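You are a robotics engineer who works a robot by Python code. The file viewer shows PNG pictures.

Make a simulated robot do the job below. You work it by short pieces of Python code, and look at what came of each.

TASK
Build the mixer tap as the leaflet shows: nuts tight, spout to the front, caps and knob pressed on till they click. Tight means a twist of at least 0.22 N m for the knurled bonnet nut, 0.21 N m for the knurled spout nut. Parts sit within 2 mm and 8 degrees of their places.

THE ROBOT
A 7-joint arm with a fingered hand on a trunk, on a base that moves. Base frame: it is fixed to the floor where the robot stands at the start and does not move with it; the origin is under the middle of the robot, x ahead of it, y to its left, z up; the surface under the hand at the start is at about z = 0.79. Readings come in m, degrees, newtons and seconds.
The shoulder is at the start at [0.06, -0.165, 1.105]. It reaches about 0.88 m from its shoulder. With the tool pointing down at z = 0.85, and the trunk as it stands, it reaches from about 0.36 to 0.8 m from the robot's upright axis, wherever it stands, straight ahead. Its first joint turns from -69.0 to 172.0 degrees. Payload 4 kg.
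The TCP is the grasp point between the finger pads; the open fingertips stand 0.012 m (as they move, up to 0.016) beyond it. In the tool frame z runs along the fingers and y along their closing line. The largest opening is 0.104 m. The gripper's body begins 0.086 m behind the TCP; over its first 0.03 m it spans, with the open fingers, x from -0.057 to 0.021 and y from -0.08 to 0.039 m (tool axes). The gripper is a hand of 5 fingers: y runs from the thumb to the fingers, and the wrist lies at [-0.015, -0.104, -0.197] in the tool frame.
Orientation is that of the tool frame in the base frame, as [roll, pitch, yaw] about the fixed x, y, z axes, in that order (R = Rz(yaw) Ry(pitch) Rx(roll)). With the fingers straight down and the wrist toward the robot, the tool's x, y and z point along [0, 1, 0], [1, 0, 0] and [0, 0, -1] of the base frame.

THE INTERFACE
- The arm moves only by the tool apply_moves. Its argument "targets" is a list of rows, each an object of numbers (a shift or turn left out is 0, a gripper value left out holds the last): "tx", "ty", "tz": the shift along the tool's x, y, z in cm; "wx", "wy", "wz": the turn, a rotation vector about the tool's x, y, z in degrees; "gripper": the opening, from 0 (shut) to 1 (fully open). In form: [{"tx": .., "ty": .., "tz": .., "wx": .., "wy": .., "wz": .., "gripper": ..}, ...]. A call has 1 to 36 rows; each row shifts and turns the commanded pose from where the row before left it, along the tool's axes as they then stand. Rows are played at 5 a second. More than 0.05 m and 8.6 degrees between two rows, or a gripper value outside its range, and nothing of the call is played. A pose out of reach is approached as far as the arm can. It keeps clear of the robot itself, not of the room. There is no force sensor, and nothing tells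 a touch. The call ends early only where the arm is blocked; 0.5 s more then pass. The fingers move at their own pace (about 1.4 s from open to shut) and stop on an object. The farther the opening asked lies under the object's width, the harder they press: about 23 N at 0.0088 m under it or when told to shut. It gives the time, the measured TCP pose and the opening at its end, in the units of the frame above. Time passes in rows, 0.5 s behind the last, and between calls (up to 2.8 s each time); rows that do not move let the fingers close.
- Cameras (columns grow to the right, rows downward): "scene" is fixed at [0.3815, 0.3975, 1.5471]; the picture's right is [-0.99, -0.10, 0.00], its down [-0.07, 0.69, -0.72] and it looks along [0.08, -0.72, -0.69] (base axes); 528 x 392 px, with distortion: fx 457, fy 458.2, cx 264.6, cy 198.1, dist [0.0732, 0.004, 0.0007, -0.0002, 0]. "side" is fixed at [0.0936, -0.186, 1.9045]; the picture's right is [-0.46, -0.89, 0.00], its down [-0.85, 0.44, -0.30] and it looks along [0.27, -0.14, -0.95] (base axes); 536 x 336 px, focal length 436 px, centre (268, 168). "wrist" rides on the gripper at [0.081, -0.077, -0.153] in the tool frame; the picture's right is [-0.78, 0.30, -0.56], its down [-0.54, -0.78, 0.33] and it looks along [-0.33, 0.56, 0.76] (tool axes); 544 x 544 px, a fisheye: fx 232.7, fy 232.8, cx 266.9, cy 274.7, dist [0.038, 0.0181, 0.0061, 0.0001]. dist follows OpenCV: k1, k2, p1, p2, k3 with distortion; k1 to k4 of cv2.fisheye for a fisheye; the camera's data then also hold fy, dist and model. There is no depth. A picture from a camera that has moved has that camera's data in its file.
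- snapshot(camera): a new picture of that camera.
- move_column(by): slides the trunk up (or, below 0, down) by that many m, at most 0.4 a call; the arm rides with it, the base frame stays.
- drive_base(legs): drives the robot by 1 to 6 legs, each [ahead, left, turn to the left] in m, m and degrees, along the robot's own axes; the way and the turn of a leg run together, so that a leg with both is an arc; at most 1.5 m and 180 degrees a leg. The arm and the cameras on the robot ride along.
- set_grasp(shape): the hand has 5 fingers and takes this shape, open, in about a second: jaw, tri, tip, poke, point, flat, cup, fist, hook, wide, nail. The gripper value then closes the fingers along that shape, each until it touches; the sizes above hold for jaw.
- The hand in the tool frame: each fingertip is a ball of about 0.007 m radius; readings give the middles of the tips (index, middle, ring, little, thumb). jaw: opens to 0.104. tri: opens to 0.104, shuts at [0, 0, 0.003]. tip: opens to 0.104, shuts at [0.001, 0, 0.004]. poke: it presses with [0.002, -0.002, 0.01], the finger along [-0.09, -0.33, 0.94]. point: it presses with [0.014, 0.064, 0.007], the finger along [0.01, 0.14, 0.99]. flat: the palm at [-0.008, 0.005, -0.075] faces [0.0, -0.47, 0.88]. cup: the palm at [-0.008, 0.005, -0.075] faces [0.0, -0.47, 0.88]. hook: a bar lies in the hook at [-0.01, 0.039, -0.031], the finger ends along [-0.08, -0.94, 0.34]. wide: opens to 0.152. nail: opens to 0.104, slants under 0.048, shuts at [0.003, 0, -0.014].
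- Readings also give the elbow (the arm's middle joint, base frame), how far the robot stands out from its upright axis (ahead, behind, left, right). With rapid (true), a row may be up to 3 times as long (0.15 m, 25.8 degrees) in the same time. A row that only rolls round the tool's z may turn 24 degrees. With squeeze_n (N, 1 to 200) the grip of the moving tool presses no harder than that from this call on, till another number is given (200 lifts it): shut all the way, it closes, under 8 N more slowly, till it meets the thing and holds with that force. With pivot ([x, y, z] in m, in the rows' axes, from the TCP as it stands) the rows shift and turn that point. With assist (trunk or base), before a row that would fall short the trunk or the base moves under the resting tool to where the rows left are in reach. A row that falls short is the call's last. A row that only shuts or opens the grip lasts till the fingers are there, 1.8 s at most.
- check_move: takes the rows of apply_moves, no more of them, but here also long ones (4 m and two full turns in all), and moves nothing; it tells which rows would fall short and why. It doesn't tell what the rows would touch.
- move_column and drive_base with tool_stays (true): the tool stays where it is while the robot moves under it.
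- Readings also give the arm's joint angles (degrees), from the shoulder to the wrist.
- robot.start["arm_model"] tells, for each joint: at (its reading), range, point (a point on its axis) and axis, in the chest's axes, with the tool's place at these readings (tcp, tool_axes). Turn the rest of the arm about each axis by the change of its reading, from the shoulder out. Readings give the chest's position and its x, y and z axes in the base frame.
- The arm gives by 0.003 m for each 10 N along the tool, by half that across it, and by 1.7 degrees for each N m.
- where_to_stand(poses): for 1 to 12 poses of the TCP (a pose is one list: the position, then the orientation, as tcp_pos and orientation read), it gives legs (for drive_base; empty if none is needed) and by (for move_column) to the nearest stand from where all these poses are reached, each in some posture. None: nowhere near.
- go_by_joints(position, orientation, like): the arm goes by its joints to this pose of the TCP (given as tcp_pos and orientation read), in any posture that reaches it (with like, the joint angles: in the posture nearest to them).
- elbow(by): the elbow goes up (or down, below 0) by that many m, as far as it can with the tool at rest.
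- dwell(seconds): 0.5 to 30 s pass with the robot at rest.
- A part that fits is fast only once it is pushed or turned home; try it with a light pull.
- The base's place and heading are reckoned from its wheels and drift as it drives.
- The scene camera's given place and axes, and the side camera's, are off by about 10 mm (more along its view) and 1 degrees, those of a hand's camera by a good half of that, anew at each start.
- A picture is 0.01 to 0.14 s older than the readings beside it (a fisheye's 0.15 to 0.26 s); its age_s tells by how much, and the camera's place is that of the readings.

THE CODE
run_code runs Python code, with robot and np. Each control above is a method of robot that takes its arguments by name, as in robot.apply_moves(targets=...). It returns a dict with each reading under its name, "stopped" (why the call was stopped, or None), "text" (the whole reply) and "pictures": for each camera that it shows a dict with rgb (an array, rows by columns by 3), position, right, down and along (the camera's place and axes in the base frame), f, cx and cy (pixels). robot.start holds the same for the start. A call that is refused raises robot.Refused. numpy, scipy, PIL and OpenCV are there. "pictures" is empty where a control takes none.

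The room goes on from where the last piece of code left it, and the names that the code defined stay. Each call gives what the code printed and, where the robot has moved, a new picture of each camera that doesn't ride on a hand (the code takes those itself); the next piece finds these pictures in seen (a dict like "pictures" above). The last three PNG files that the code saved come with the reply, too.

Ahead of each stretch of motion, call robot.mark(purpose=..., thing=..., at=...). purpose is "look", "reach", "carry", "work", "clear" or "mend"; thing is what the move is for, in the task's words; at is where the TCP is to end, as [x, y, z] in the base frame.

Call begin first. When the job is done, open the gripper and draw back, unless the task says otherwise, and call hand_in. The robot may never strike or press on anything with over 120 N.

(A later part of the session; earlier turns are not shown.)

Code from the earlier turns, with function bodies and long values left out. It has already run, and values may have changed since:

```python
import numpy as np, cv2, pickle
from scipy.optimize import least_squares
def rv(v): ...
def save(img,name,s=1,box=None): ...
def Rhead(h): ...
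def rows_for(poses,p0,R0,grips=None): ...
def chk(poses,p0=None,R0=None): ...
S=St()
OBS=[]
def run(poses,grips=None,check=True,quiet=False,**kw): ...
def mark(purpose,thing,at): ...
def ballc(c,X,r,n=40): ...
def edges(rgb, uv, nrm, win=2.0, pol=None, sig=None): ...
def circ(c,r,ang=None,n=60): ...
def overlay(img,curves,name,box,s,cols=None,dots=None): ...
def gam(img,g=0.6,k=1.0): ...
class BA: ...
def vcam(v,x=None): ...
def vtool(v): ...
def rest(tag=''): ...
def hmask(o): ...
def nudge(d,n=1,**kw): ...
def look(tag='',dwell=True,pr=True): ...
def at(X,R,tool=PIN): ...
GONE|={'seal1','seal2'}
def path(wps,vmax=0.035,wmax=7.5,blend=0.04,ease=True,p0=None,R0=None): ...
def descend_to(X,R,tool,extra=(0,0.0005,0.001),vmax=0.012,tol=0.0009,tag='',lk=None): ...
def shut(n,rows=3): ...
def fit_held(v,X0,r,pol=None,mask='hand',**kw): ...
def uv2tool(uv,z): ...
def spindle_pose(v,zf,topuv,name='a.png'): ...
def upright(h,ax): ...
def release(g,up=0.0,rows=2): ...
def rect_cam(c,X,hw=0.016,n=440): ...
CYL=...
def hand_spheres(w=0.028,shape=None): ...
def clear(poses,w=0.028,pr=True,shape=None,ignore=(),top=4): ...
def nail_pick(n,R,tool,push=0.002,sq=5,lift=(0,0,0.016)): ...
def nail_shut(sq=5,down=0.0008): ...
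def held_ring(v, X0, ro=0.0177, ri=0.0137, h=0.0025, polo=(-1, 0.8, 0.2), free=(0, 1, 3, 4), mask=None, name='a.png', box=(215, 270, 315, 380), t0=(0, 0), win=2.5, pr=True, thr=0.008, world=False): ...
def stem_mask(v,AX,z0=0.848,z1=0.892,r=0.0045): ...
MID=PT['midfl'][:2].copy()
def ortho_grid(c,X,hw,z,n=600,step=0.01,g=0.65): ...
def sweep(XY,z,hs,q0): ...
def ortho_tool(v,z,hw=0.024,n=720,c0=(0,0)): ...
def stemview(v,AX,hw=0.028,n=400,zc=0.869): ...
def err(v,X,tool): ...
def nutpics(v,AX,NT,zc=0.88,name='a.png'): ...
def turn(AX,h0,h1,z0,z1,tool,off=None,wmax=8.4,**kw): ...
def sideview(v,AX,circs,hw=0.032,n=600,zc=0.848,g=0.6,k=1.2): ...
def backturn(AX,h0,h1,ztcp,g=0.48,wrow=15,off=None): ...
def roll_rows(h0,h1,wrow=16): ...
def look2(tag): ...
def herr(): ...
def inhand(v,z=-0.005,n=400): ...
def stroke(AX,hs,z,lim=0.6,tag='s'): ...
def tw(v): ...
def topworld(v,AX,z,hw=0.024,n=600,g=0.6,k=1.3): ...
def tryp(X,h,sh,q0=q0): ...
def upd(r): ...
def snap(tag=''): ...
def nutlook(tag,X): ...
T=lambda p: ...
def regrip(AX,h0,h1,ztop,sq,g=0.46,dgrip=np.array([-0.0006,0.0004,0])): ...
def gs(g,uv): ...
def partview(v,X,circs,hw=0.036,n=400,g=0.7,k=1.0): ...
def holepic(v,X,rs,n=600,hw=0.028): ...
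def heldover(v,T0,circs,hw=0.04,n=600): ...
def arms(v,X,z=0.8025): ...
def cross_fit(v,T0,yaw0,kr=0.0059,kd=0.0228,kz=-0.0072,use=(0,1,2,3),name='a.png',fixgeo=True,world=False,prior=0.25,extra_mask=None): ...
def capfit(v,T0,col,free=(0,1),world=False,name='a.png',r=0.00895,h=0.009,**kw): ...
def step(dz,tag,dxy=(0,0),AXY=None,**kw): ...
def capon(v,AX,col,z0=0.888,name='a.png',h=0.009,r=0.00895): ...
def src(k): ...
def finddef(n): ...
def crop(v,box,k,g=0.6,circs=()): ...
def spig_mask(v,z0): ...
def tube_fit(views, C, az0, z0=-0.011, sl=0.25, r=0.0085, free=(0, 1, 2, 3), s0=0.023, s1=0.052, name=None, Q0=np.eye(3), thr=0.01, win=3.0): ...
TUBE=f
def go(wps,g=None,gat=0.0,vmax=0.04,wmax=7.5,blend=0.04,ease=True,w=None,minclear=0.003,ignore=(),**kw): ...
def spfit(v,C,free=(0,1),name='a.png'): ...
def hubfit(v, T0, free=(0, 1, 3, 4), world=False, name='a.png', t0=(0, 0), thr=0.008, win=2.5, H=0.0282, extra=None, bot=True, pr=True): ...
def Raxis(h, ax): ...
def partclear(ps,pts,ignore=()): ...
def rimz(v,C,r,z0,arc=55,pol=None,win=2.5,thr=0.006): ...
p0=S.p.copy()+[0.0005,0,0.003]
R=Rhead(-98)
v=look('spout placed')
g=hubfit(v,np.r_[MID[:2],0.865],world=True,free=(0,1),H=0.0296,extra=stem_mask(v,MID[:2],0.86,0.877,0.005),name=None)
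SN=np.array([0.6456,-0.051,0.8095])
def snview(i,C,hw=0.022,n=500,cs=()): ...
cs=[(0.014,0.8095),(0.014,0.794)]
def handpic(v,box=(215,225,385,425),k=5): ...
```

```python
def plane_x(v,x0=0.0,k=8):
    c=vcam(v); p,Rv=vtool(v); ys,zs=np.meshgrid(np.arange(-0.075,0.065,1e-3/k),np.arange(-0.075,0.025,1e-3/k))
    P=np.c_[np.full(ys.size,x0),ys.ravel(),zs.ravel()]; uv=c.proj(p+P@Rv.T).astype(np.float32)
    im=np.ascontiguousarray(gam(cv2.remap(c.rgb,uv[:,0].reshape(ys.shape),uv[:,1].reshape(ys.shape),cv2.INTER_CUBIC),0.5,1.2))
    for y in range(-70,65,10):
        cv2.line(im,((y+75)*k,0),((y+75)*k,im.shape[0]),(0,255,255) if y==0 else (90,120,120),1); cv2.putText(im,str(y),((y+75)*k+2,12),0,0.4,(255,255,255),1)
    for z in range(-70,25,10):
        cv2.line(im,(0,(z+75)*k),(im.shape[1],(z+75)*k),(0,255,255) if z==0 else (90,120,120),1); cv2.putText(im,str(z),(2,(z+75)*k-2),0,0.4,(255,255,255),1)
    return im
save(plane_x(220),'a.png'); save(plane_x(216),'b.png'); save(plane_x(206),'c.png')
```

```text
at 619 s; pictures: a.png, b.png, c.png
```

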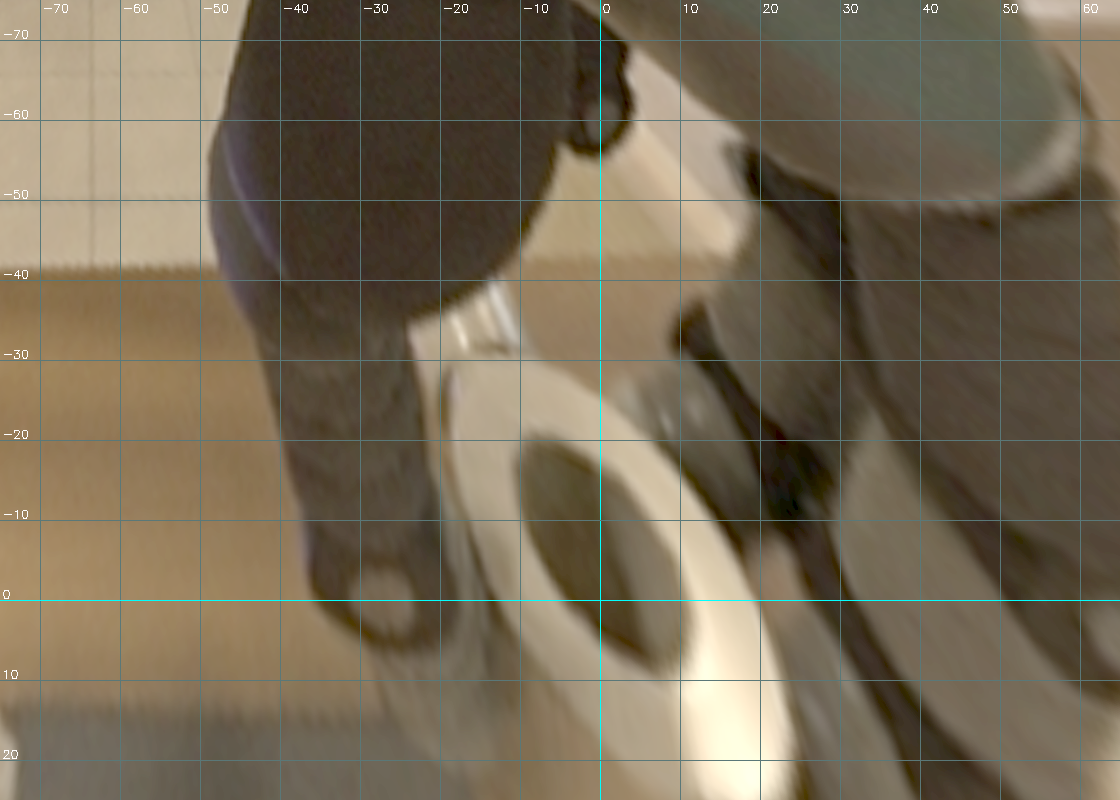

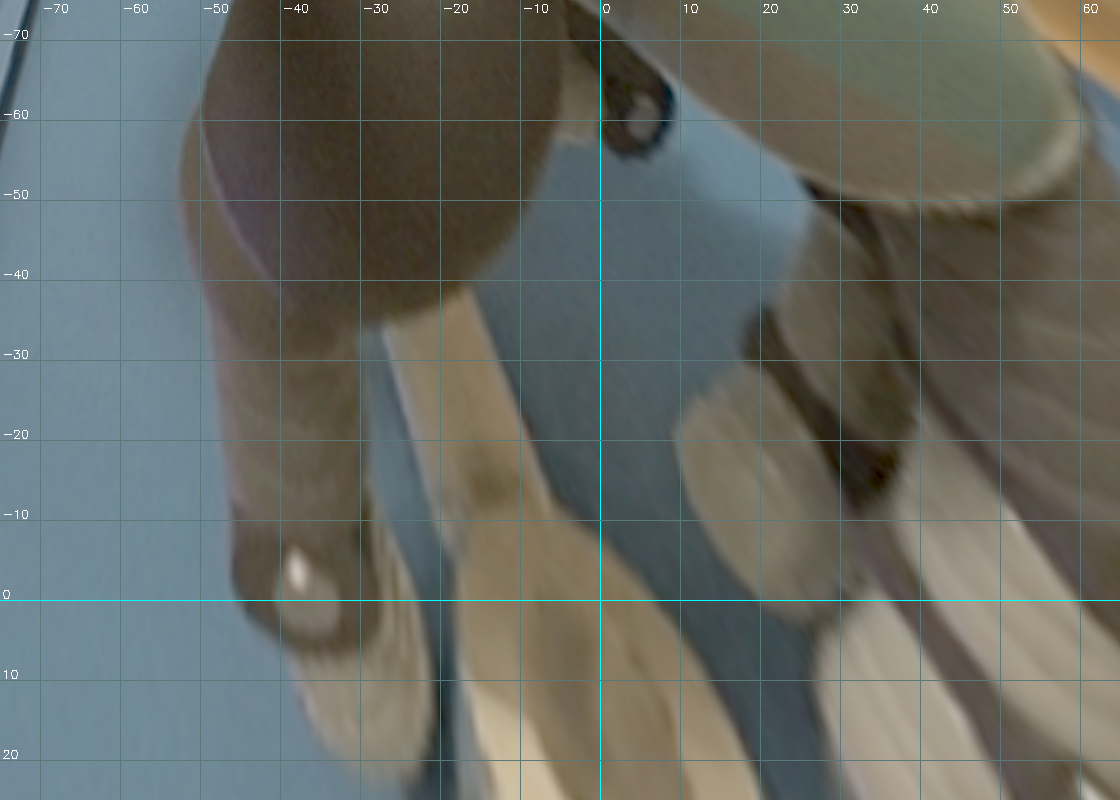

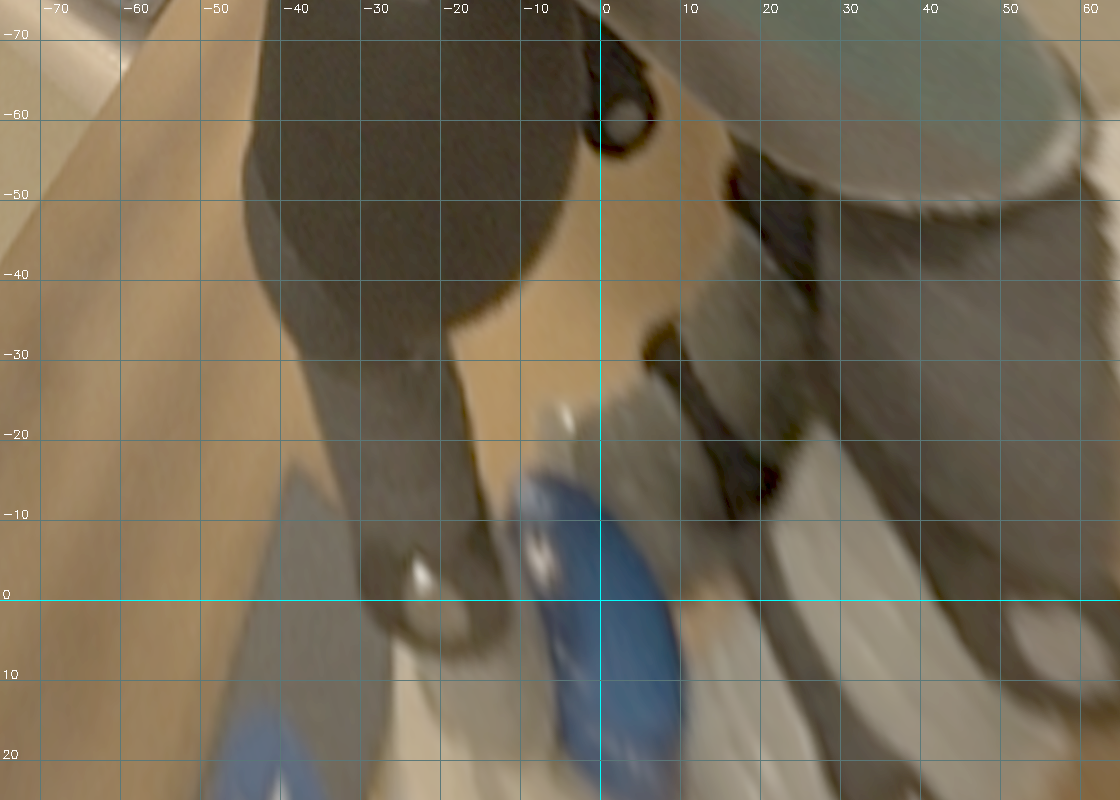

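```python
CYL['hub']=(MID[0],MID[1],0.016,0.8655)
ua=np.array([np.cos(np.radians(162)),np.sin(np.radians(162))])
for j,(s_,zt) in enumerate(((0.022,0.8635),(0.032,0.865),(0.042,0.8665),(0.052,0.868),(0.062,0.869),(0.075,0.868),(0.088,0.866))):
    CYL['arm%d'%j]=(*(MID[:2]+ua*s_),0.006,zt)
OFF0=np.array([-0.005,0.005,0.005]); NT=np.array([0.0,0.0003,-0.0015])
print(S.last['joint angles'])
for h0,h1 in ((-45,-300),(-40,-310),(-30,-320)):
    ps0=path([(np.r_[MID[:2],0.90]-OFF0,Rhead(h0))],0.02)
    ps=turn(MID,h0,h1,0.883,0.879,NT)
    rows=rows_for([ps0[-1],ps[len(ps)//4],ps[len(ps)//2],ps[3*len(ps)//4],ps[-1]],S.p,S.R)
    print(h0,h1,robot.check_move(targets=rows)['text'][:400])
    clear([(p+OFF0,Q) for p,Q in ps],0.022,top=6,ignore=('spig','spigtip'))
```

```text
[85.4, 112.4, -112.8, 124.7, -138.6, 84.2, -58.3]
-45 -300 every row is in reach
fingertips at the last pose, as now bent (base frame): [[0.356, -0.579, 0.875], [0.371, -0.587, 0.876], [0.368, -0.627, 0.934], [0.378, -0.634, 0.94], [0.335, -0.634, 0.875]]
{'hub': (0.0018, 'tipT'), 'rod': (0.0034, 'IP'), 'arm0': (0.0048, 'tip0'), 'arm1': (0.0056, 'tip0'), 'arm2': (0.0122, 'tip0'), 'arm3': (0.0207, 'tip1')}
-40 -310 every row is in reach
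fingertips at the last pose, as now bent (base frame): [[0.361, -0.58, 0.874], [0.374, -0.591, 0.875], [0.364, -0.63, 0.934], [0.373, -0.638, 0.94], [0.33, -0.631, 0.875]]
{'hub': (0.0018, 'tipT'), 'rod': (0.0034, 'IP'), 'arm0': (0.0049, 'tip0'), 'arm1': (0.0057, 'tip0'), 'arm2': (0.0122, 'tip0'), 'arm3': (0.0208, 'tip1')}
-30 -320 every row is in reach
fingertips at the last pose, as now bent (base frame): [[0.366, -0.583, 0.874], [0.377, -0.596, 0.875], [0.36, -0.632, 0.934], [0.367, -0.642, 0.94], [0.327, -0.628, 0.875]]
{'hub': (0.0018, 'tipT'), 'rod': (0.0034, 'IP'), 'arm0': (0.0049, 'tip0'), 'arm1': (0.0057, 'tip0'), 'arm2': (0.0122, 'tip0'), 'arm3': (0.0208, 'tip1')}
at 619 s; pictures: scene, side
```

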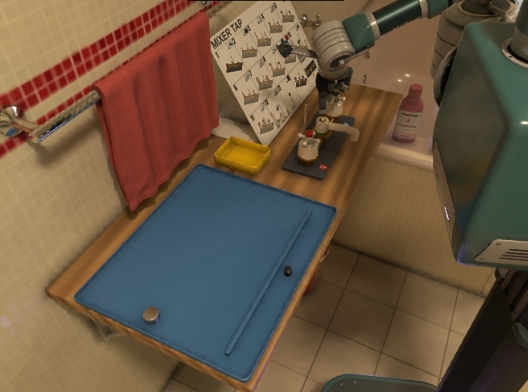

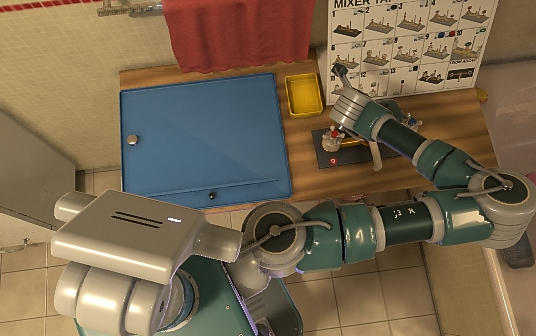

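```python
SN=np.array([0.6456,-0.051,0.808])
R=Rhead(-58); S.off=np.array([-0.0068,0.006,0.0068]); S.offR=np.eye(3)
tgt=at(SN,R,NT); mark('reach','spout nut',tgt+S.off)
wps=[(np.array([0.39,-0.54,0.925]),Rhead(-92)),(np.array([0.54,-0.26,0.90]),Rhead(-70)),(tgt+[-0.008,-0.016,0.045],R),(tgt+[0,0,0.017],R,0.018)]
ps=path(wps,0.045); clear([(p+S.off,Q) for p,Q in ps],0.044,top=5); print(chk(ps,S.p,S.R),len(ps))
go(wps,vmax=0.045,g=0.38,w=0.044)
o=rest('above snut'); v=len(OBS)-1; print(S.off*1000,OBS[v]['tips'][[0,1,4]]*1000)
def nutfit(v,T0,world=False,free=(0,1),name='a.png',pol=(-1,-0.2,0.7),r=0.01375,thr=0.006,win=2.5,arcs=None,k=9,pr=True):
    c=vcam(v); p,Rv=vtool(v); C=np.asarray(T0,float) if world else p+Rv@np.asarray(T0); m=hmask(OBS[v]); x=np.zeros(6); fr=list(free); a=np.linspace(0,2*np.pi,72,endpoint=False)
    def mod(x,da=0,s=1):
        Q=rv([x[3]*1e-2,x[4]*1e-2,0]); rr=(r+x[5]*1e-3)*s; return c.proj(C+x[:3]*1e-3+np.c_[rr*np.cos(a+da),rr*np.sin(a+da),0*a]@Q.T)
    for it in range(6):
        uv=mod(x); tg=mod(x,1e-3)-uv; nr=np.c_[tg[:,1],-tg[:,0]]; nr/=np.linalg.norm(nr,axis=1)[:,None]; nr*=np.sign(((mod(x,0,1.01)-uv)*nr).sum(1))[:,None]
        d,mm=edges(c.rgb,uv,nr,win if it<3 else 1.2,pol); E=uv+d[:,None]*nr; ok=(mm>thr)&~m[E[:,1].round().astype(int),E[:,0].round().astype(int)]
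        def f(y):
            z=x.copy(); z[fr]=y; return ((mod(z)-E)*nr).sum(1)[ok]
        s=least_squares(f,x[fr],loss='cauchy',f_scale=0.3); x[fr]=s.x
    top=C+x[:3]*1e-3; out=dict(c=top,t=Rv.T@(top-p),tilt=np.degrees(x[3:5]*1e-2),r=r+x[5]*1e-3,curve=mod(x))
    if pr: print('nut top',top.round(4),'tool',(out['t']*1000).round(2),'tilt',out['tilt'].round(1),'r %.2f med %.2f n %d'%(out['r']*1000,np.median(np.abs(s.fun)),ok.sum()))
    if name:
        u=c.proj(top[None])[0]; b=c.proj(circ(top-[0,0,0.014],r,n=48)); overlay(gam(c.rgb,0.6),[mod(x),b],name,tuple(np.round(np.r_[u-[55,50],u+[45,50]]).astype(int)),k,dots=E[ok])
    return out
f=nutfit(v,SN,world=True,free=(0,1,5))
```

```text
{'snut': (0.0117, 'tipT'), 'hotcap': (0.0238, 'tipT'), 'hotsp': (0.0282, 'tipT'), 'rod': (0.0293, 'tip0'), 'hotcr': (0.0345, 'tipT')}
every row is in reach 18
close: {'snut': (0.0117, 'tipT')}
t 623.5 tcp [ 0.6468 -0.0512  0.8264] head -57.8 err mm [-5.4  5.6  9.7] deg [-0.05  0.08  0.23] w 0.0409 stop None
obs 226 above snut
[-6.8  6.   6.8] [[  9.5  27.1   3.9]
 [ -7.6  27.3   2.8]
 [  0.  -27.5   2.8]]
nut top [ 0.6447 -0.0511  0.808 ] tool [-1.69 -1.3  18.6 ] tilt [0. 0.] r 13.90 med 0.15 n 64
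at 624 s; pictures: scene, side, a.png
```

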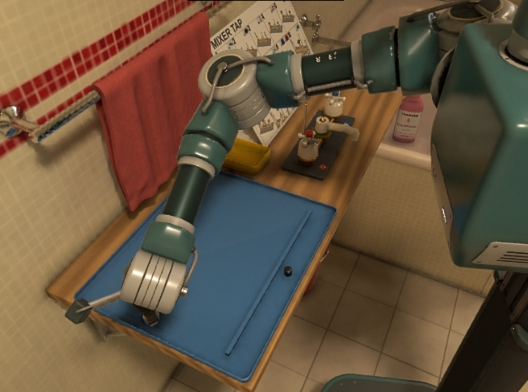

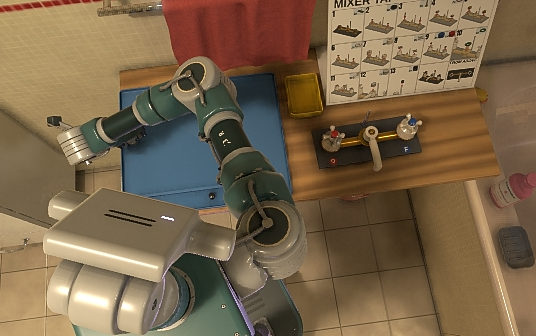

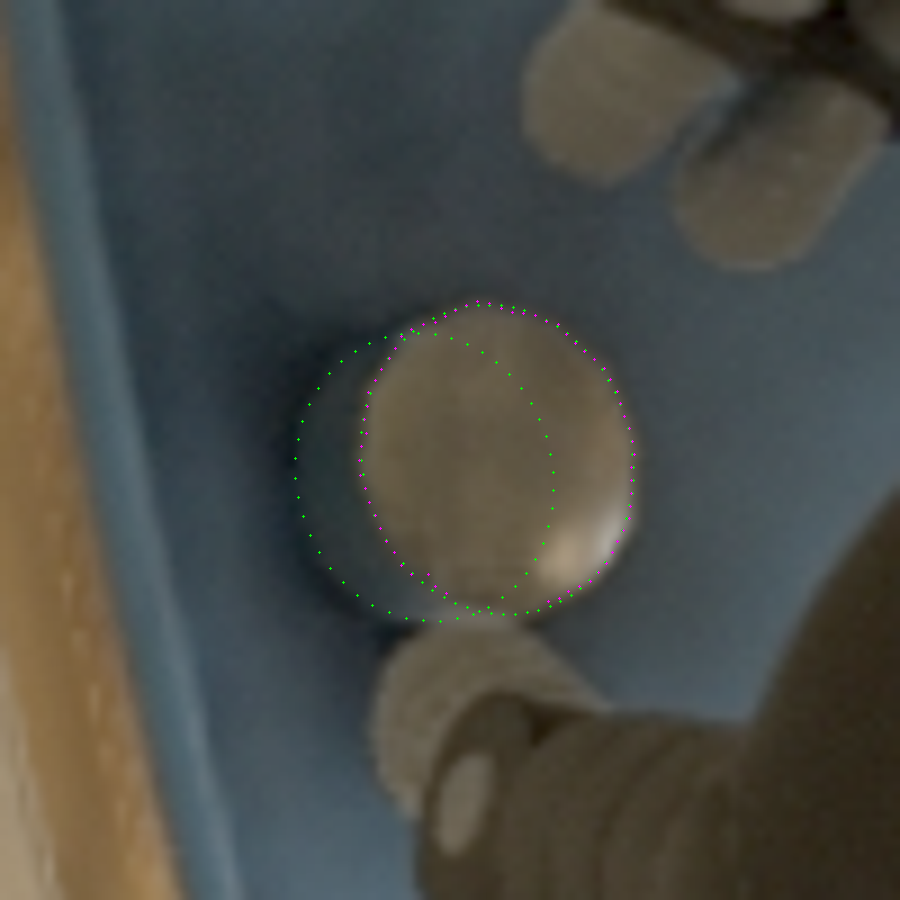

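```python
p,Rv=vtool(v); d=Rv@np.array([-0.0012,-0.0020,0.0191]); print(d*1000)
go([(S.p+d*[1,1,0.5],R,0.01),(S.p+d,R,0.008)],ignore=('snut',),blend=0.003)
o=rest('snut low'); v=len(OBS)-1; print(OBS[v]['tips'][[0,1,4]]*1000,(np.array(S.last['tcp_pos'])-S.p)*1000)
f=nutfit(v,SN+[-0.0005,0,0],world=True,free=(0,1,5)); f=nutfit(v,NT,free=(0,1,5),name=None)
```

```text
[ -2.1099   1.0341 -19.0979]
t 625.0 tcp [ 0.6425 -0.0499  0.8062] head -57.8 err mm [-7.6  5.8  8.6] deg [-0.05  0.08  0.23] w 0.0406 stop None
obs 227 snut low
[[  9.5  27.1   3.9]
 [ -7.6  27.3   2.8]
 [  0.  -27.5   2.8]] [-7.5126  5.9454  8.6979]
nut top [ 0.6447 -0.0518  0.808 ] tool [ 0.73  2.84 -1.7 ] tilt [0. 0.] r 13.83 med 0.14 n 72
nut top [ 0.6425 -0.0497  0.8078] tool [-0.13 -0.1  -1.5 ] tilt [0. 0.] r 13.56 med 0.51 n 24
at 626 s; pictures: scene, side, a.png
```

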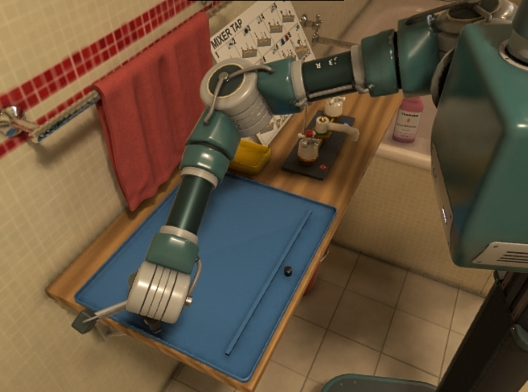

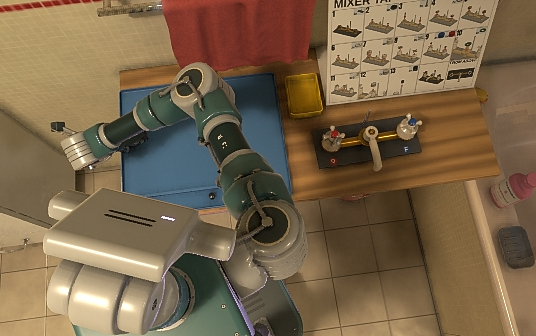

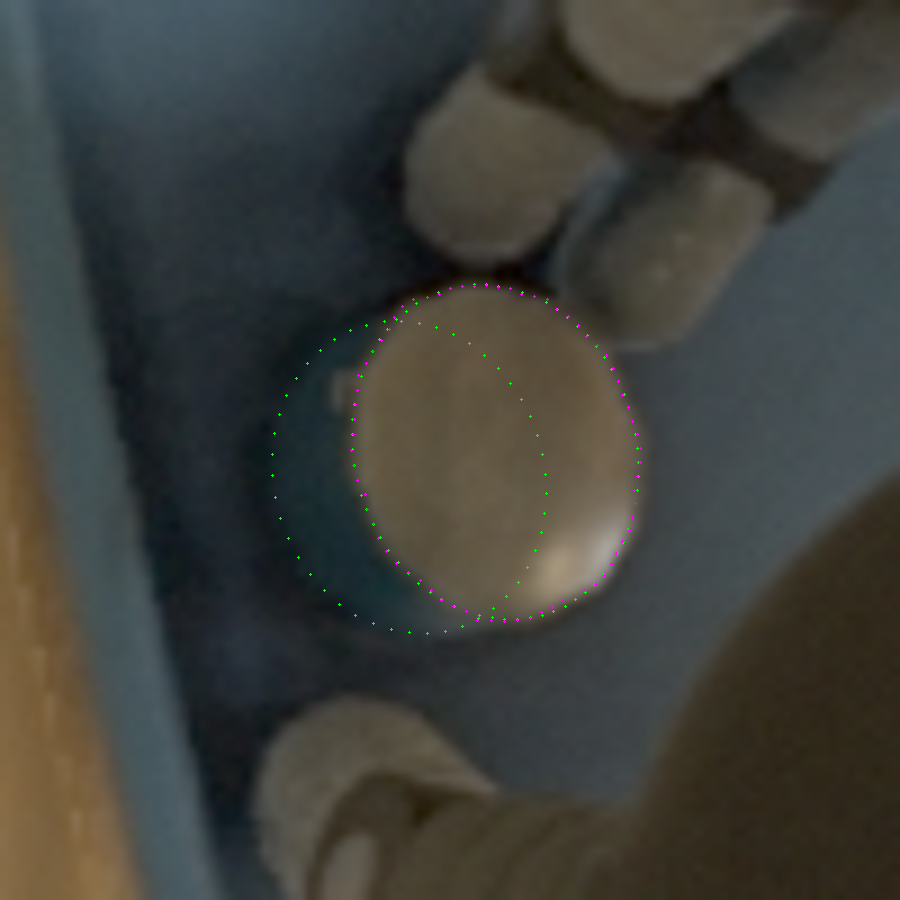

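```python
p1=S.p+R@np.array([0.0006,0.0021,0.0])
run([(p1,R)]*3,[None,0.0,None],check=False,squeeze_n=12); GONE.add('snut')
o=rest('snut gripped'); v=len(OBS)-1; print(OBS[v]['tips'][[0,1,4]]*1000,S.last['width'])
f0=nutfit(v,[0,0.0005,-0.0017],free=(0,1,5),name='b.png')
mark('carry','spout nut',np.r_[MID[:2],0.883])
nudge([0,0,20],3)
o=rest('snut lifted'); v=len(OBS)-1; print(OBS[v]['tips'][[0,1,4]]*1000,S.last['width'])
f=nutfit(v,f0['t'],free=(0,1,5)); g=nutfit(v,f0['t'],free=(0,1,3,4,5),name=None)
```

```text
t 626.8 tcp [ 0.6472 -0.0502  0.8064] head -57.8 err mm [-4.5  7.   8.8] deg [-0.14  0.03  0.23] w 0.0222 stop None
obs 228 snut gripped
[[  8.9  17.    4. ]
 [ -9.2  16.1   2.3]
 [ -0.3 -18.    2.4]] 0.0219
nut top [ 0.6468 -0.0499  0.8078] tool [-0.09 -0.17 -1.7 ] tilt [0. 0.] r 13.79 med 0.12 n 47
t 628.4 tcp [ 0.6461 -0.0505  0.8248] head -57.8 err mm [-5.6  6.7  7.2] deg [0.03 0.14 0.23] w 0.0199 stop None
obs 229 snut lifted
[[  9.2  15.9   4.5]
 [ -8.6  15.7   3.6]
 [ -0.3 -18.    2.4]] 0.0198
nut top [ 0.6469 -0.0505  0.8265] tool [ 0.46  0.57 -1.7 ] tilt [0. 0.] r 14.00 med 0.29 n 46
nut top [ 0.647  -0.0506  0.8265] tool [ 0.49  0.71 -1.7 ] tilt [0.5 4.5] r 13.83 med 0.20 n 46
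at 629 s; pictures: scene, side, b.png, a.png
```

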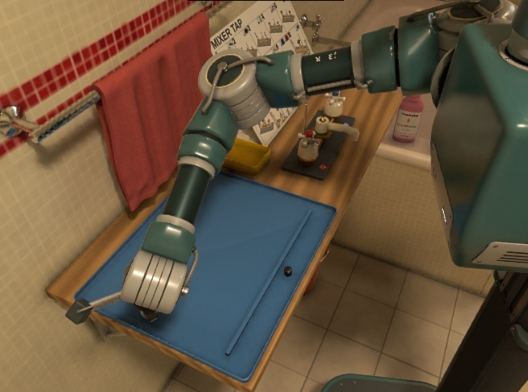

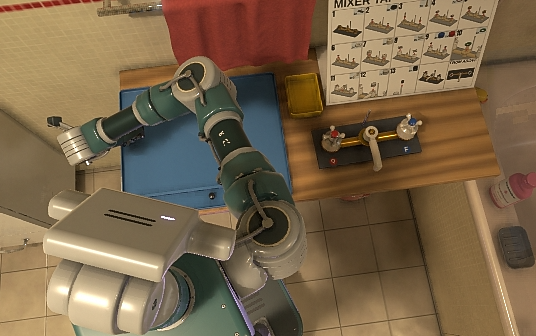

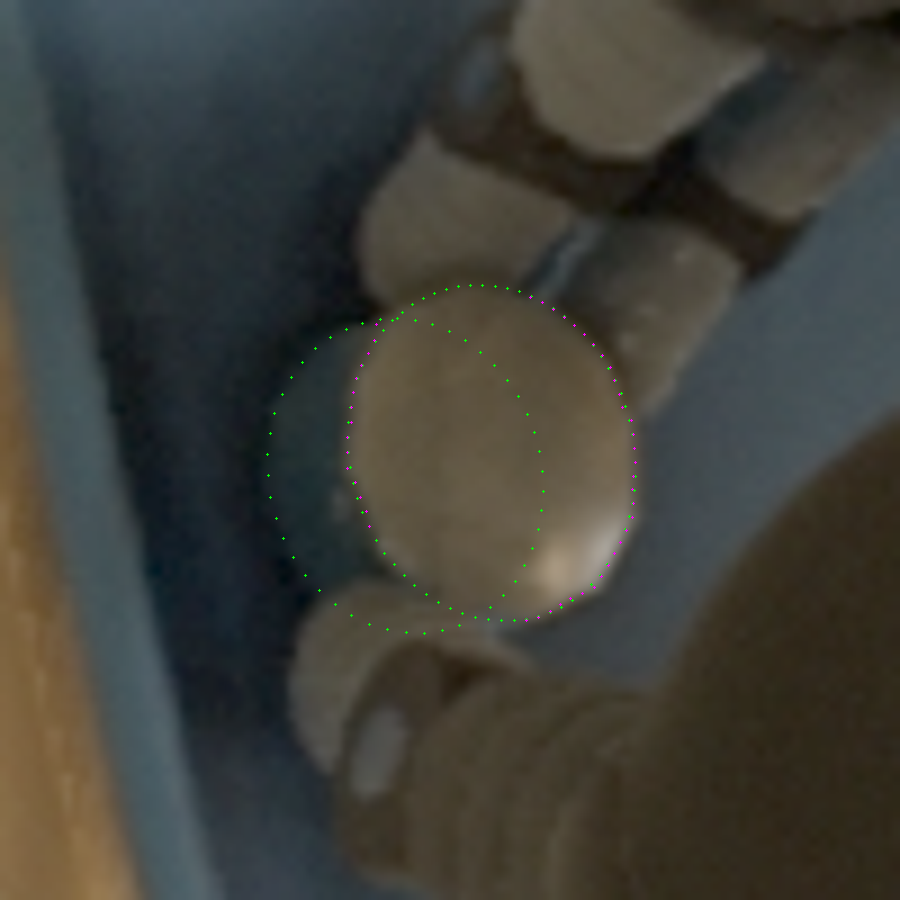

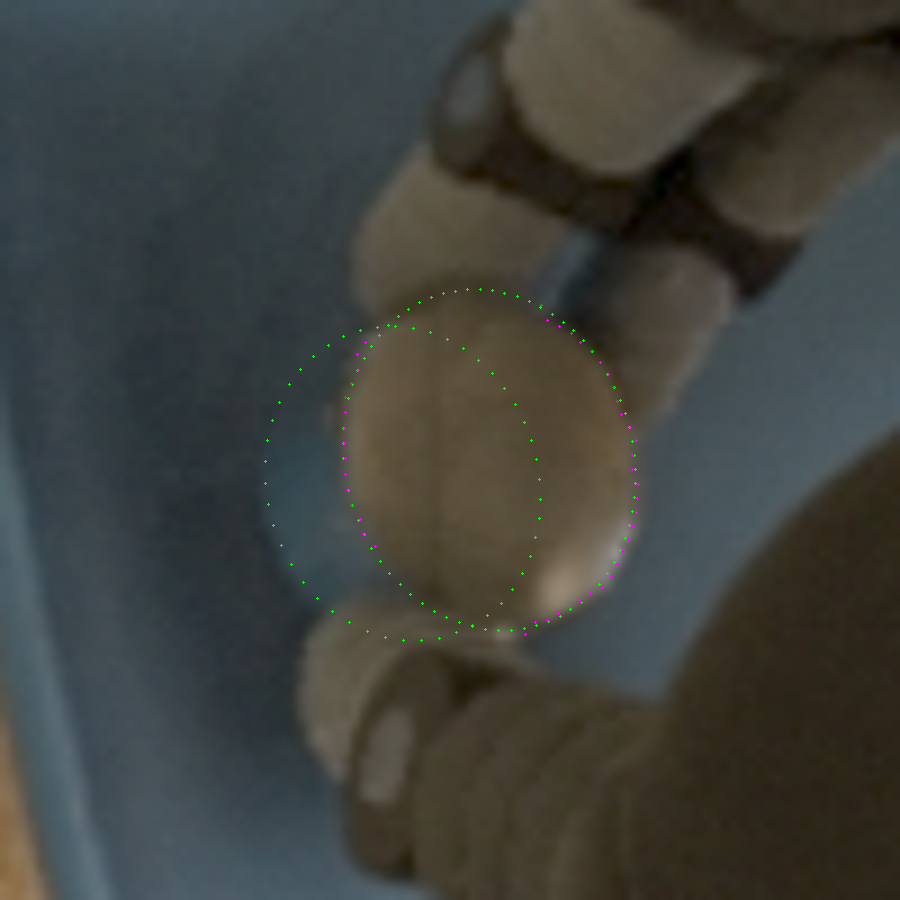

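```python
NT=np.array([0.0004,0.0006,-0.0017]); NH=0.0142
R=Rhead(-48); S.off=np.array([-0.0048,0.0052,0.0048]); S.offR=np.eye(3)
tgt=at([*MID[:2],0.8965],R,NT)
wps=[(S.p+[-0.012,-0.025,0.03],S.R,0.028),(np.array([0.54,-0.28,0.90]),Rhead(-70)),(np.array([0.425,-0.52,0.926]),Rhead(-76)),(tgt+[0.008,0.016,0.022],Rhead(-54)),(tgt,R,0.012)]
ps=path(wps,0.045,blend=0.03); clear([(p+S.off,Q) for p,Q in ps],0.022,top=5); print(chk(ps,S.p,S.R),len(ps))
go(wps,vmax=0.045,blend=0.03,w=0.022)
v=look('snut over tip'); print(S.off*1000,OBS[v]['tips'][[0,1,4]]*1000,S.last['width'],S.last['joint angles'])
f=nutfit(v,NT,free=(0,1,5),pol=None); g=nutfit(v,f['t'],free=(0,1,3,4,5),pol=None,name=None)
save(np.hstack([sideview(v,MID,[(0.0138,0.8965),(0.0138,0.8823),(0.016,0.865),(0.004,0.874)],hw=0.035,n=800,zc=0.875,g=0.6)]),'b.png')
```

```text
{'rod': (0.0127, 'DIP0'), 'spigtip': (0.0132, 'tipT'), 'hub': (0.0189, 'tipT'), 'arm0': (0.0212, 'tipT'), 'arm1': (0.0218, 'tipT')}
every row is in reach 20
t 634.0 tcp [ 0.3537 -0.6085  0.8965] head -47.9 err mm [-2.7  5.5  6.5] deg [ 0.28 -0.01  0.13] w 0.019 stop None
obs 230 snut over tip
view 230 n 62 med 0.06 true-read [-0.46  0.17 -0.22] [-0.08 -0.03 -0.14] true-cmd [-3.82  5.63  4.98] {}
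[-3.8167  5.626   4.978 ] [[  9.2  15.9   4.5]
 [ -9.9  14.5   2.8]
 [ -0.5 -18.3   3.3]] 0.0194 [80.6, 123.9, -116.3, 121.9, -148.7, 41.1, -101.5]
nut top [ 0.3538 -0.6086  0.8967] tool [ 0.74  1.05 -1.7 ] tilt [0. 0.] r 14.06 med 0.17 n 42
nut top [ 0.3537 -0.6086  0.8967] tool [ 0.73  1.02 -1.7 ] tilt [ 1.2 -0.6] r 14.16 med 0.18 n 44
at 635 s; pictures: scene, side, a.png, b.png
```

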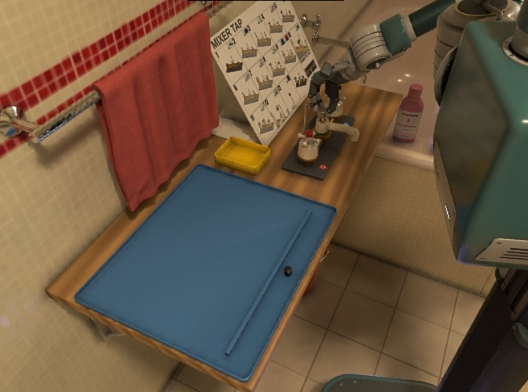

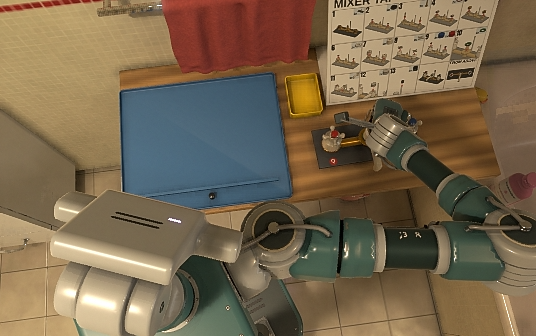

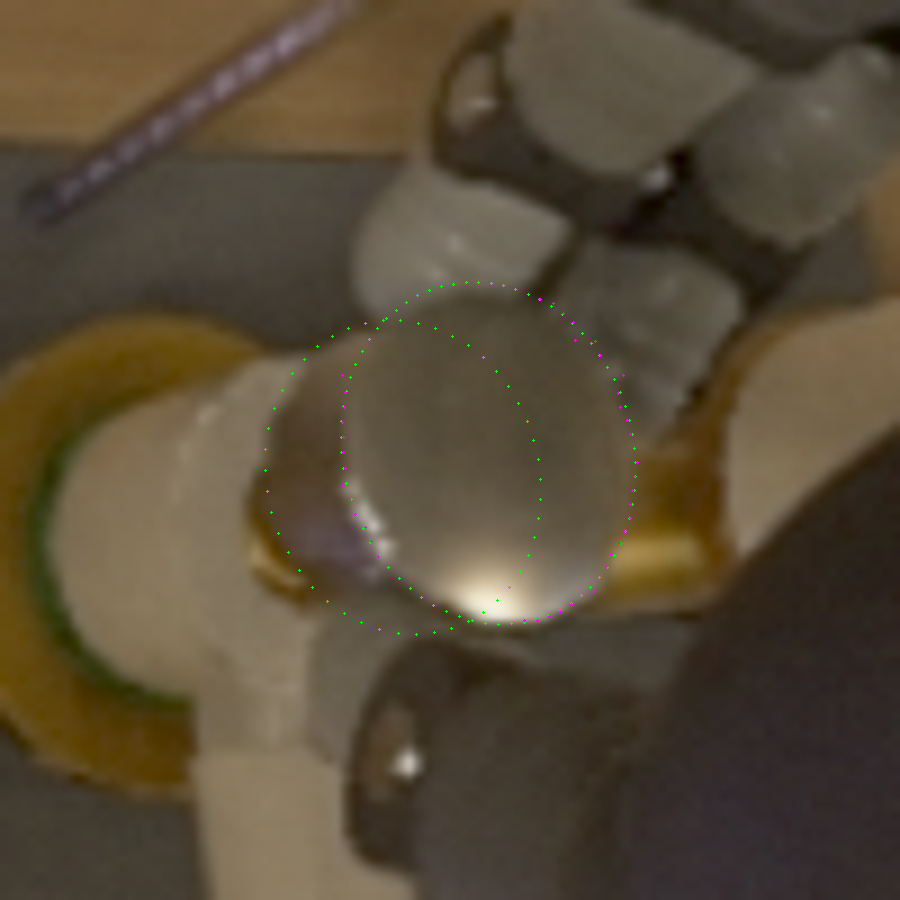

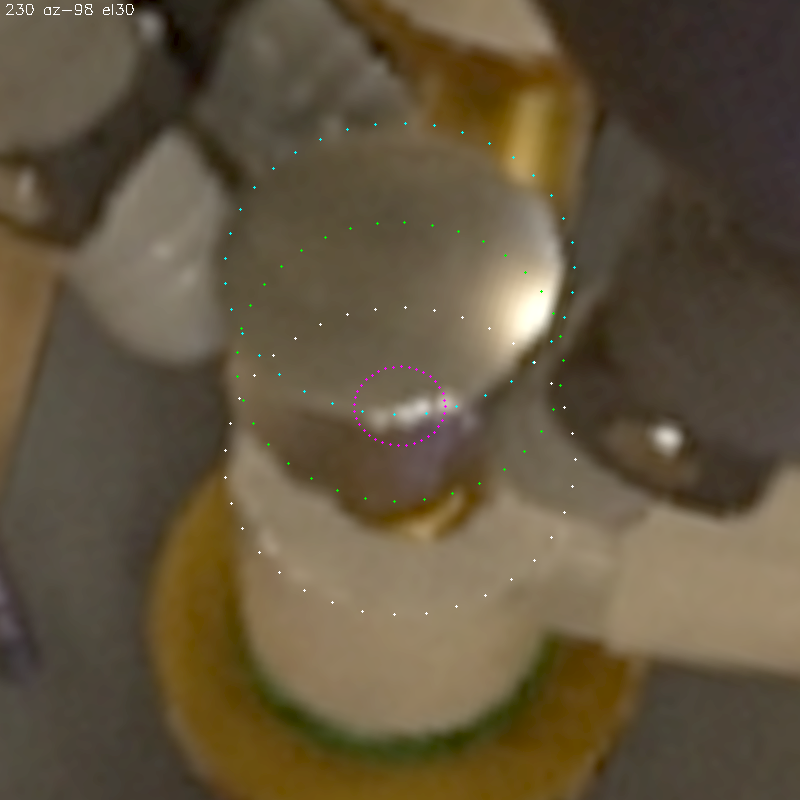

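```python
NT=np.array([0.0006,0.0007,-0.0017])
e=err(v,np.r_[MID[:2],0.8918],NT); print(e)
nudge(e,2)
v=look('snut at tip'); print(S.off*1000,err(v,np.r_[MID[:2],0.8918],NT))
f=nutfit(v,NT,free=(0,1,5),pol=None,name=None)
p,Rv=vtool(v); zt=(p+Rv@NT)[2]
save(np.hstack([sideview(v,MID,[(0.0138,zt),(0.0138,zt-NH),(0.016,0.865),(0.004,0.874)],hw=0.035,n=800,zc=0.875,g=0.6)]),'b.png')
```

```text
[-1.1976 -0.4792 -4.8783]
t 635.2 tcp [ 0.3504 -0.611   0.8912] head -47.9 err mm [-4.8  3.4  6.1] deg [ 0.28 -0.01  0.13] w 0.0194 stop None
obs 231 snut at tip
view 231 n 62 med 0.05 true-read [0.24 2.15 0.08] [-0.09 -0.05 -0.16] true-cmd [-4.51  5.78  6.16] {}
[-4.5148  5.7824  6.1586] [ 0.6988 -0.1566 -1.181 ]
nut top [ 0.3512 -0.6087  0.893 ] tool [ 0.37  0.38 -1.7 ] tilt [0. 0.] r 13.87 med 0.25 n 45
at 636 s; pictures: scene, side, b.png
```

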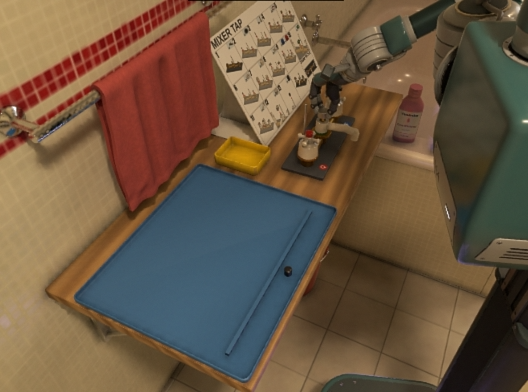

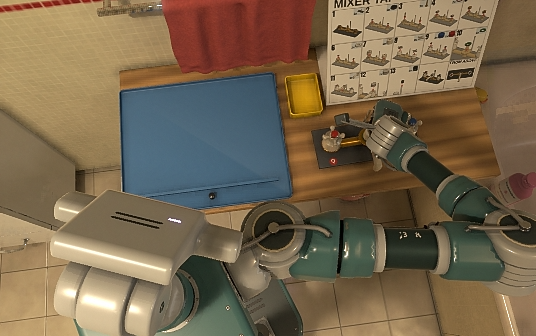

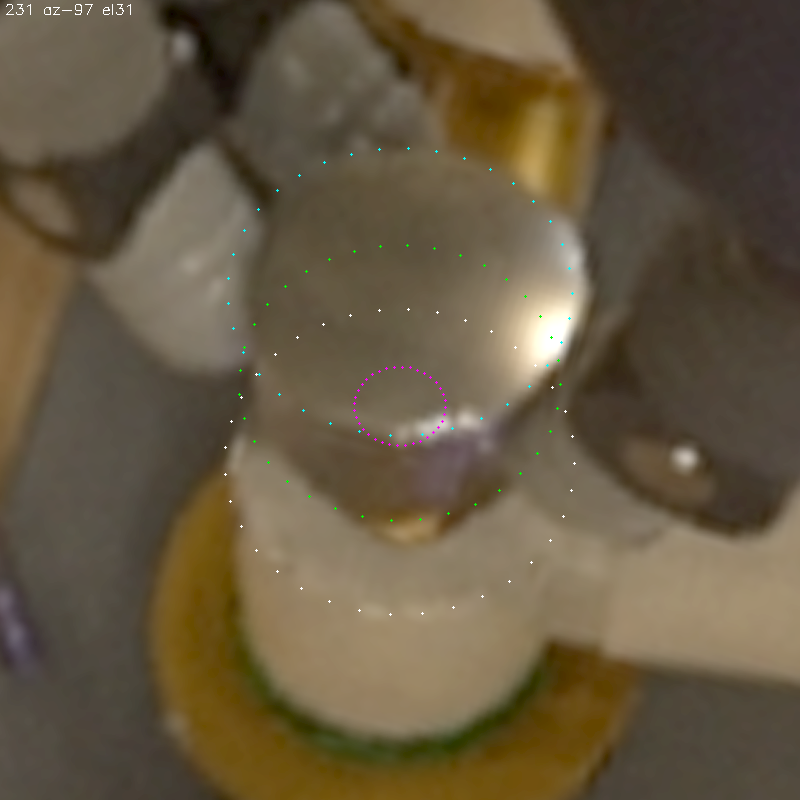

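```python
NT=np.array([0.0004,0.0005,-0.0017])
p0=S.p.copy(); d=np.array([0.9,-0.2,0])*1e-3
run([(p0+d+[0,0,-z*1e-3],R) for z in (0.8,2.2,3.8,5.4,7)],check=False)
v=look('snut on tip'); p,Rv=vtool(v); print('give',S.off*1000,'top',p+Rv@NT,OBS[v]['tips'][[0,1,4]]*1000)
f=nutfit(v,NT,free=(0,1,5),pol=None,name=None)
zt=(p+Rv@NT)[2]
save(np.hstack([sideview(v,MID,[(0.0138,zt),(0.0138,zt-NH),(0.016,0.865),(0.004,0.874)],hw=0.035,n=800,zc=0.875,g=0.6)]),'b.png')
```

```text
t 636.9 tcp [ 0.3533 -0.6099  0.8848] head -47.9 err mm [-2.8  4.7  6.7] deg [0.22 0.06 0.13] w 0.0196 stop None
obs 232 snut on tip
view 232 n 62 med 0.06 true-read [-0.66  0.41 -0.45] [-0.02 -0.06 -0.16] true-cmd [-3.31  5.05  5.72] {}
give [-3.3103  5.048   5.7243] top [ 0.3534 -0.6097  0.8855] [[  9.2  15.9   4.5]
 [ -9.9  14.5   2.8]
 [ -0.4 -17.3   2.6]]
nut top [ 0.3534 -0.6101  0.8855] tool [ 0.13  0.79 -1.7 ] tilt [0. 0.] r 14.18 med 0.28 n 44
at 637 s; pictures: scene, side, b.png
```

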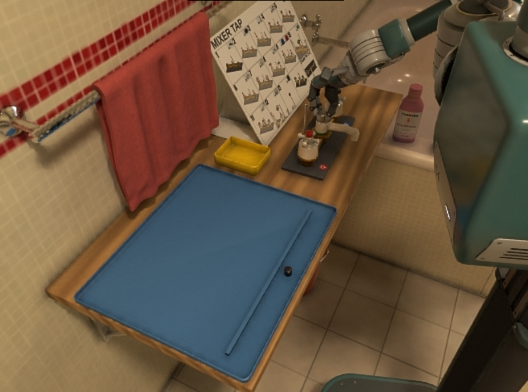

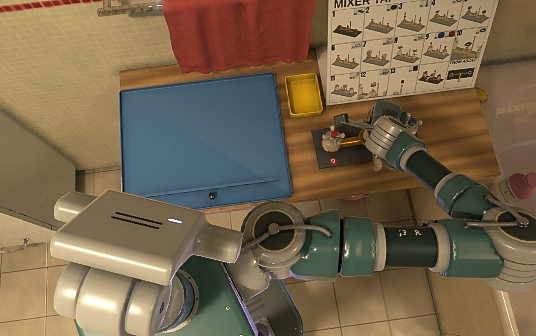

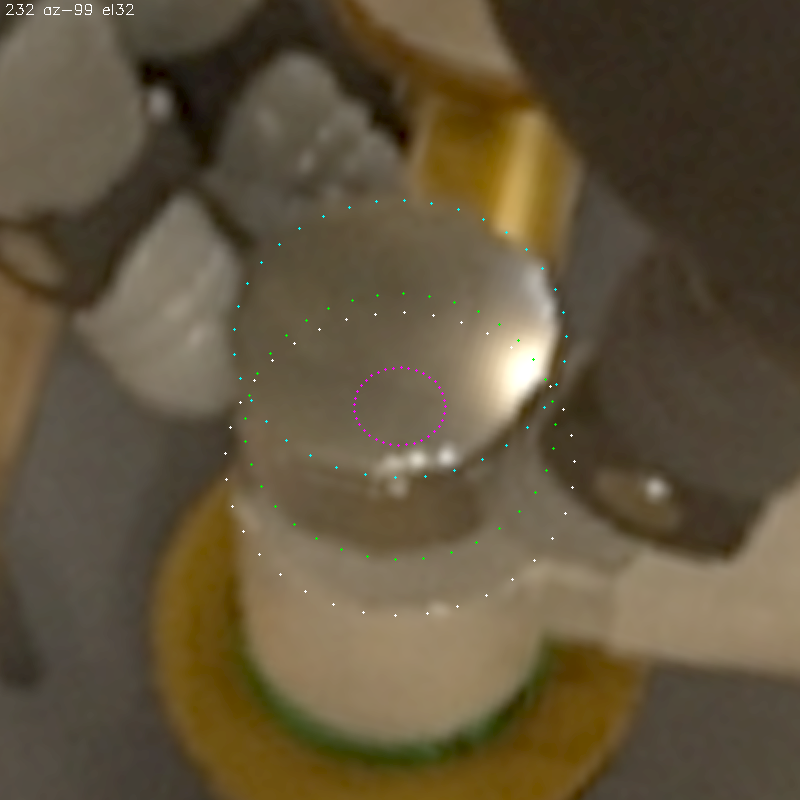

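```python
nudge([-0.7,0.5,-3.5],2)
v=look('snut on thread'); p,Rv=vtool(v); print('give',S.off*1000,'top',p+Rv@NT,OBS[v]['tips'][[0,1,4]]*1000)
f=nutfit(v,NT,free=(0,1,5),pol=None,name=None)
zt=(p+Rv@NT)[2]
save(np.hstack([sideview(v,MID,[(0.0138,zt),(0.0138,zt-NH),(0.016,0.865)],hw=0.035,n=800,zc=0.875,g=0.6)]),'b.png')
```

```text
t 638.0 tcp [ 0.3517 -0.61    0.8825] head -47.9 err mm [-3.7  4.1  7.9] deg [ 0.21 -0.08  0.13] w 0.0196 stop None
obs 233 snut on thread
view 233 n 62 med 0.04 true-read [ 0.73  0.91 -1.82] [-0.05 -0.04 -0.17] true-cmd [-3.22  4.84  6.16] {}
give [-3.2235  4.8432  6.1611] top [ 0.3527 -0.6094  0.8825] [[  9.4  16.2   3.8]
 [ -7.7  15.5   2.3]
 [ -0.4 -17.3   2.6]]
nut top [ 0.352  -0.6098  0.8825] tool [-0.41  0.27 -1.7 ] tilt [0. 0.] r 13.85 med 0.20 n 45
at 638 s; pictures: scene, side, b.png
```

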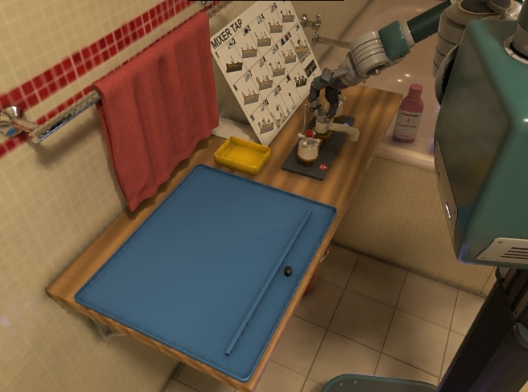

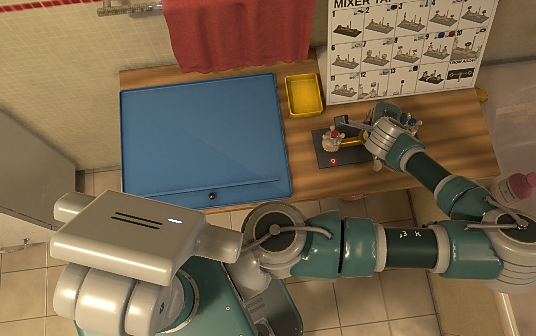

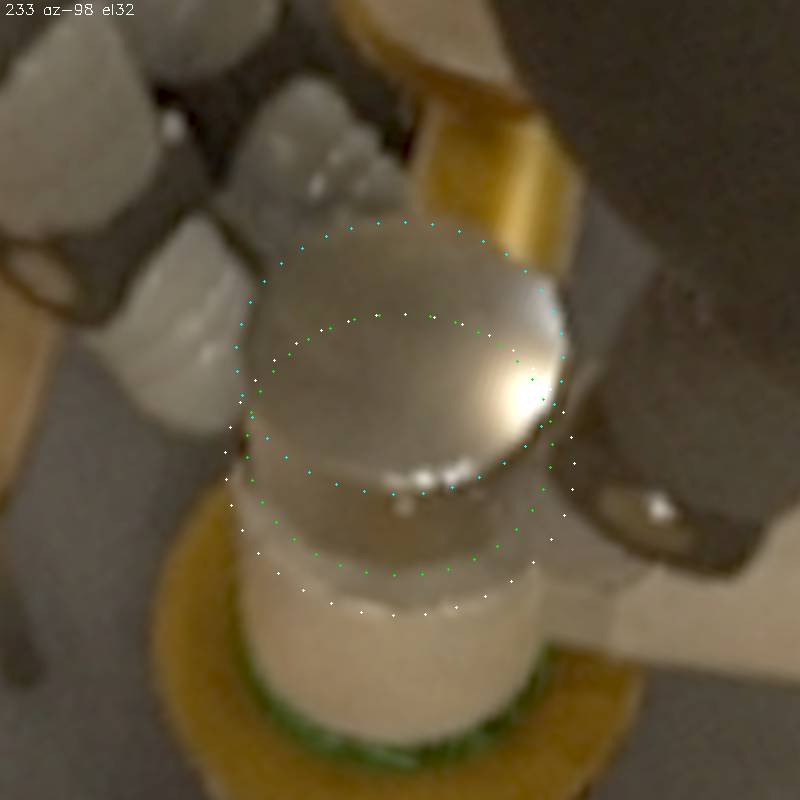

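```python
OFF0=np.array([-0.0040,0.0052,0.0055]); NT=np.array([0.0,0.0003,-0.0017]); AX=MID[:2].copy()
mark('work','spout nut',np.r_[MID[:2],0.878])
run(turn(AX,-48,-172,0.8815,0.8808,NT))
v=look2('n1 mid'); p,Rv=vtool(v); print('twist %.2f'%herr(),'give',S.off*1000,'top',p+Rv@NT,OBS[v]['tips'][[0,1,4]]*1000)
f=nutfit(v,NT,free=(0,1,5),pol=None,name=None)
def nutside(v,zt,n=700): return sideview(v,MID,[(0.0138,zt),(0.0138,zt-NH),(0.016,0.865)],hw=0.035,n=n,zc=0.872,g=0.6)
save(nutside(v,0.883),'b.png'); save(gam(OBS[v]['pic']['rgb'],0.7),'a.png',2)
print('rod in tool',Rv.T@(np.array([0.3957,-0.6238,0.9])-p)*1000)
```

```text
t 642.0 tcp [ 0.3532 -0.6087  0.8807] head -171.7 err mm [-3.4  5.4  7.1] deg [0.2  0.03 0.33] w 0.0196 stop None
obs 234 n1 mid
view 234 n 4 med 0.07 true-read [-1.33  0.17 -0.64] [ 0.01  0.01 -0.01] true-cmd [-4.68  5.56  6.46] {}
twist 0.23 give [-4.6841  5.5645  6.4597] top [ 0.3516 -0.6086  0.8818] [[  9.4  16.2   3.8]
 [ -7.7  15.5   2.3]
 [  0.  -18.5   2.7]]
nut top [ 0.351  -0.6087  0.8818] tool [ 0.04  0.85 -1.7 ] tilt [0. 0.] r 13.56 med 0.22 n 44
rod in tool [ 21.2864 -41.2171 -20.0203]
at 643 s; pictures: scene, side, b.png, a.png
```

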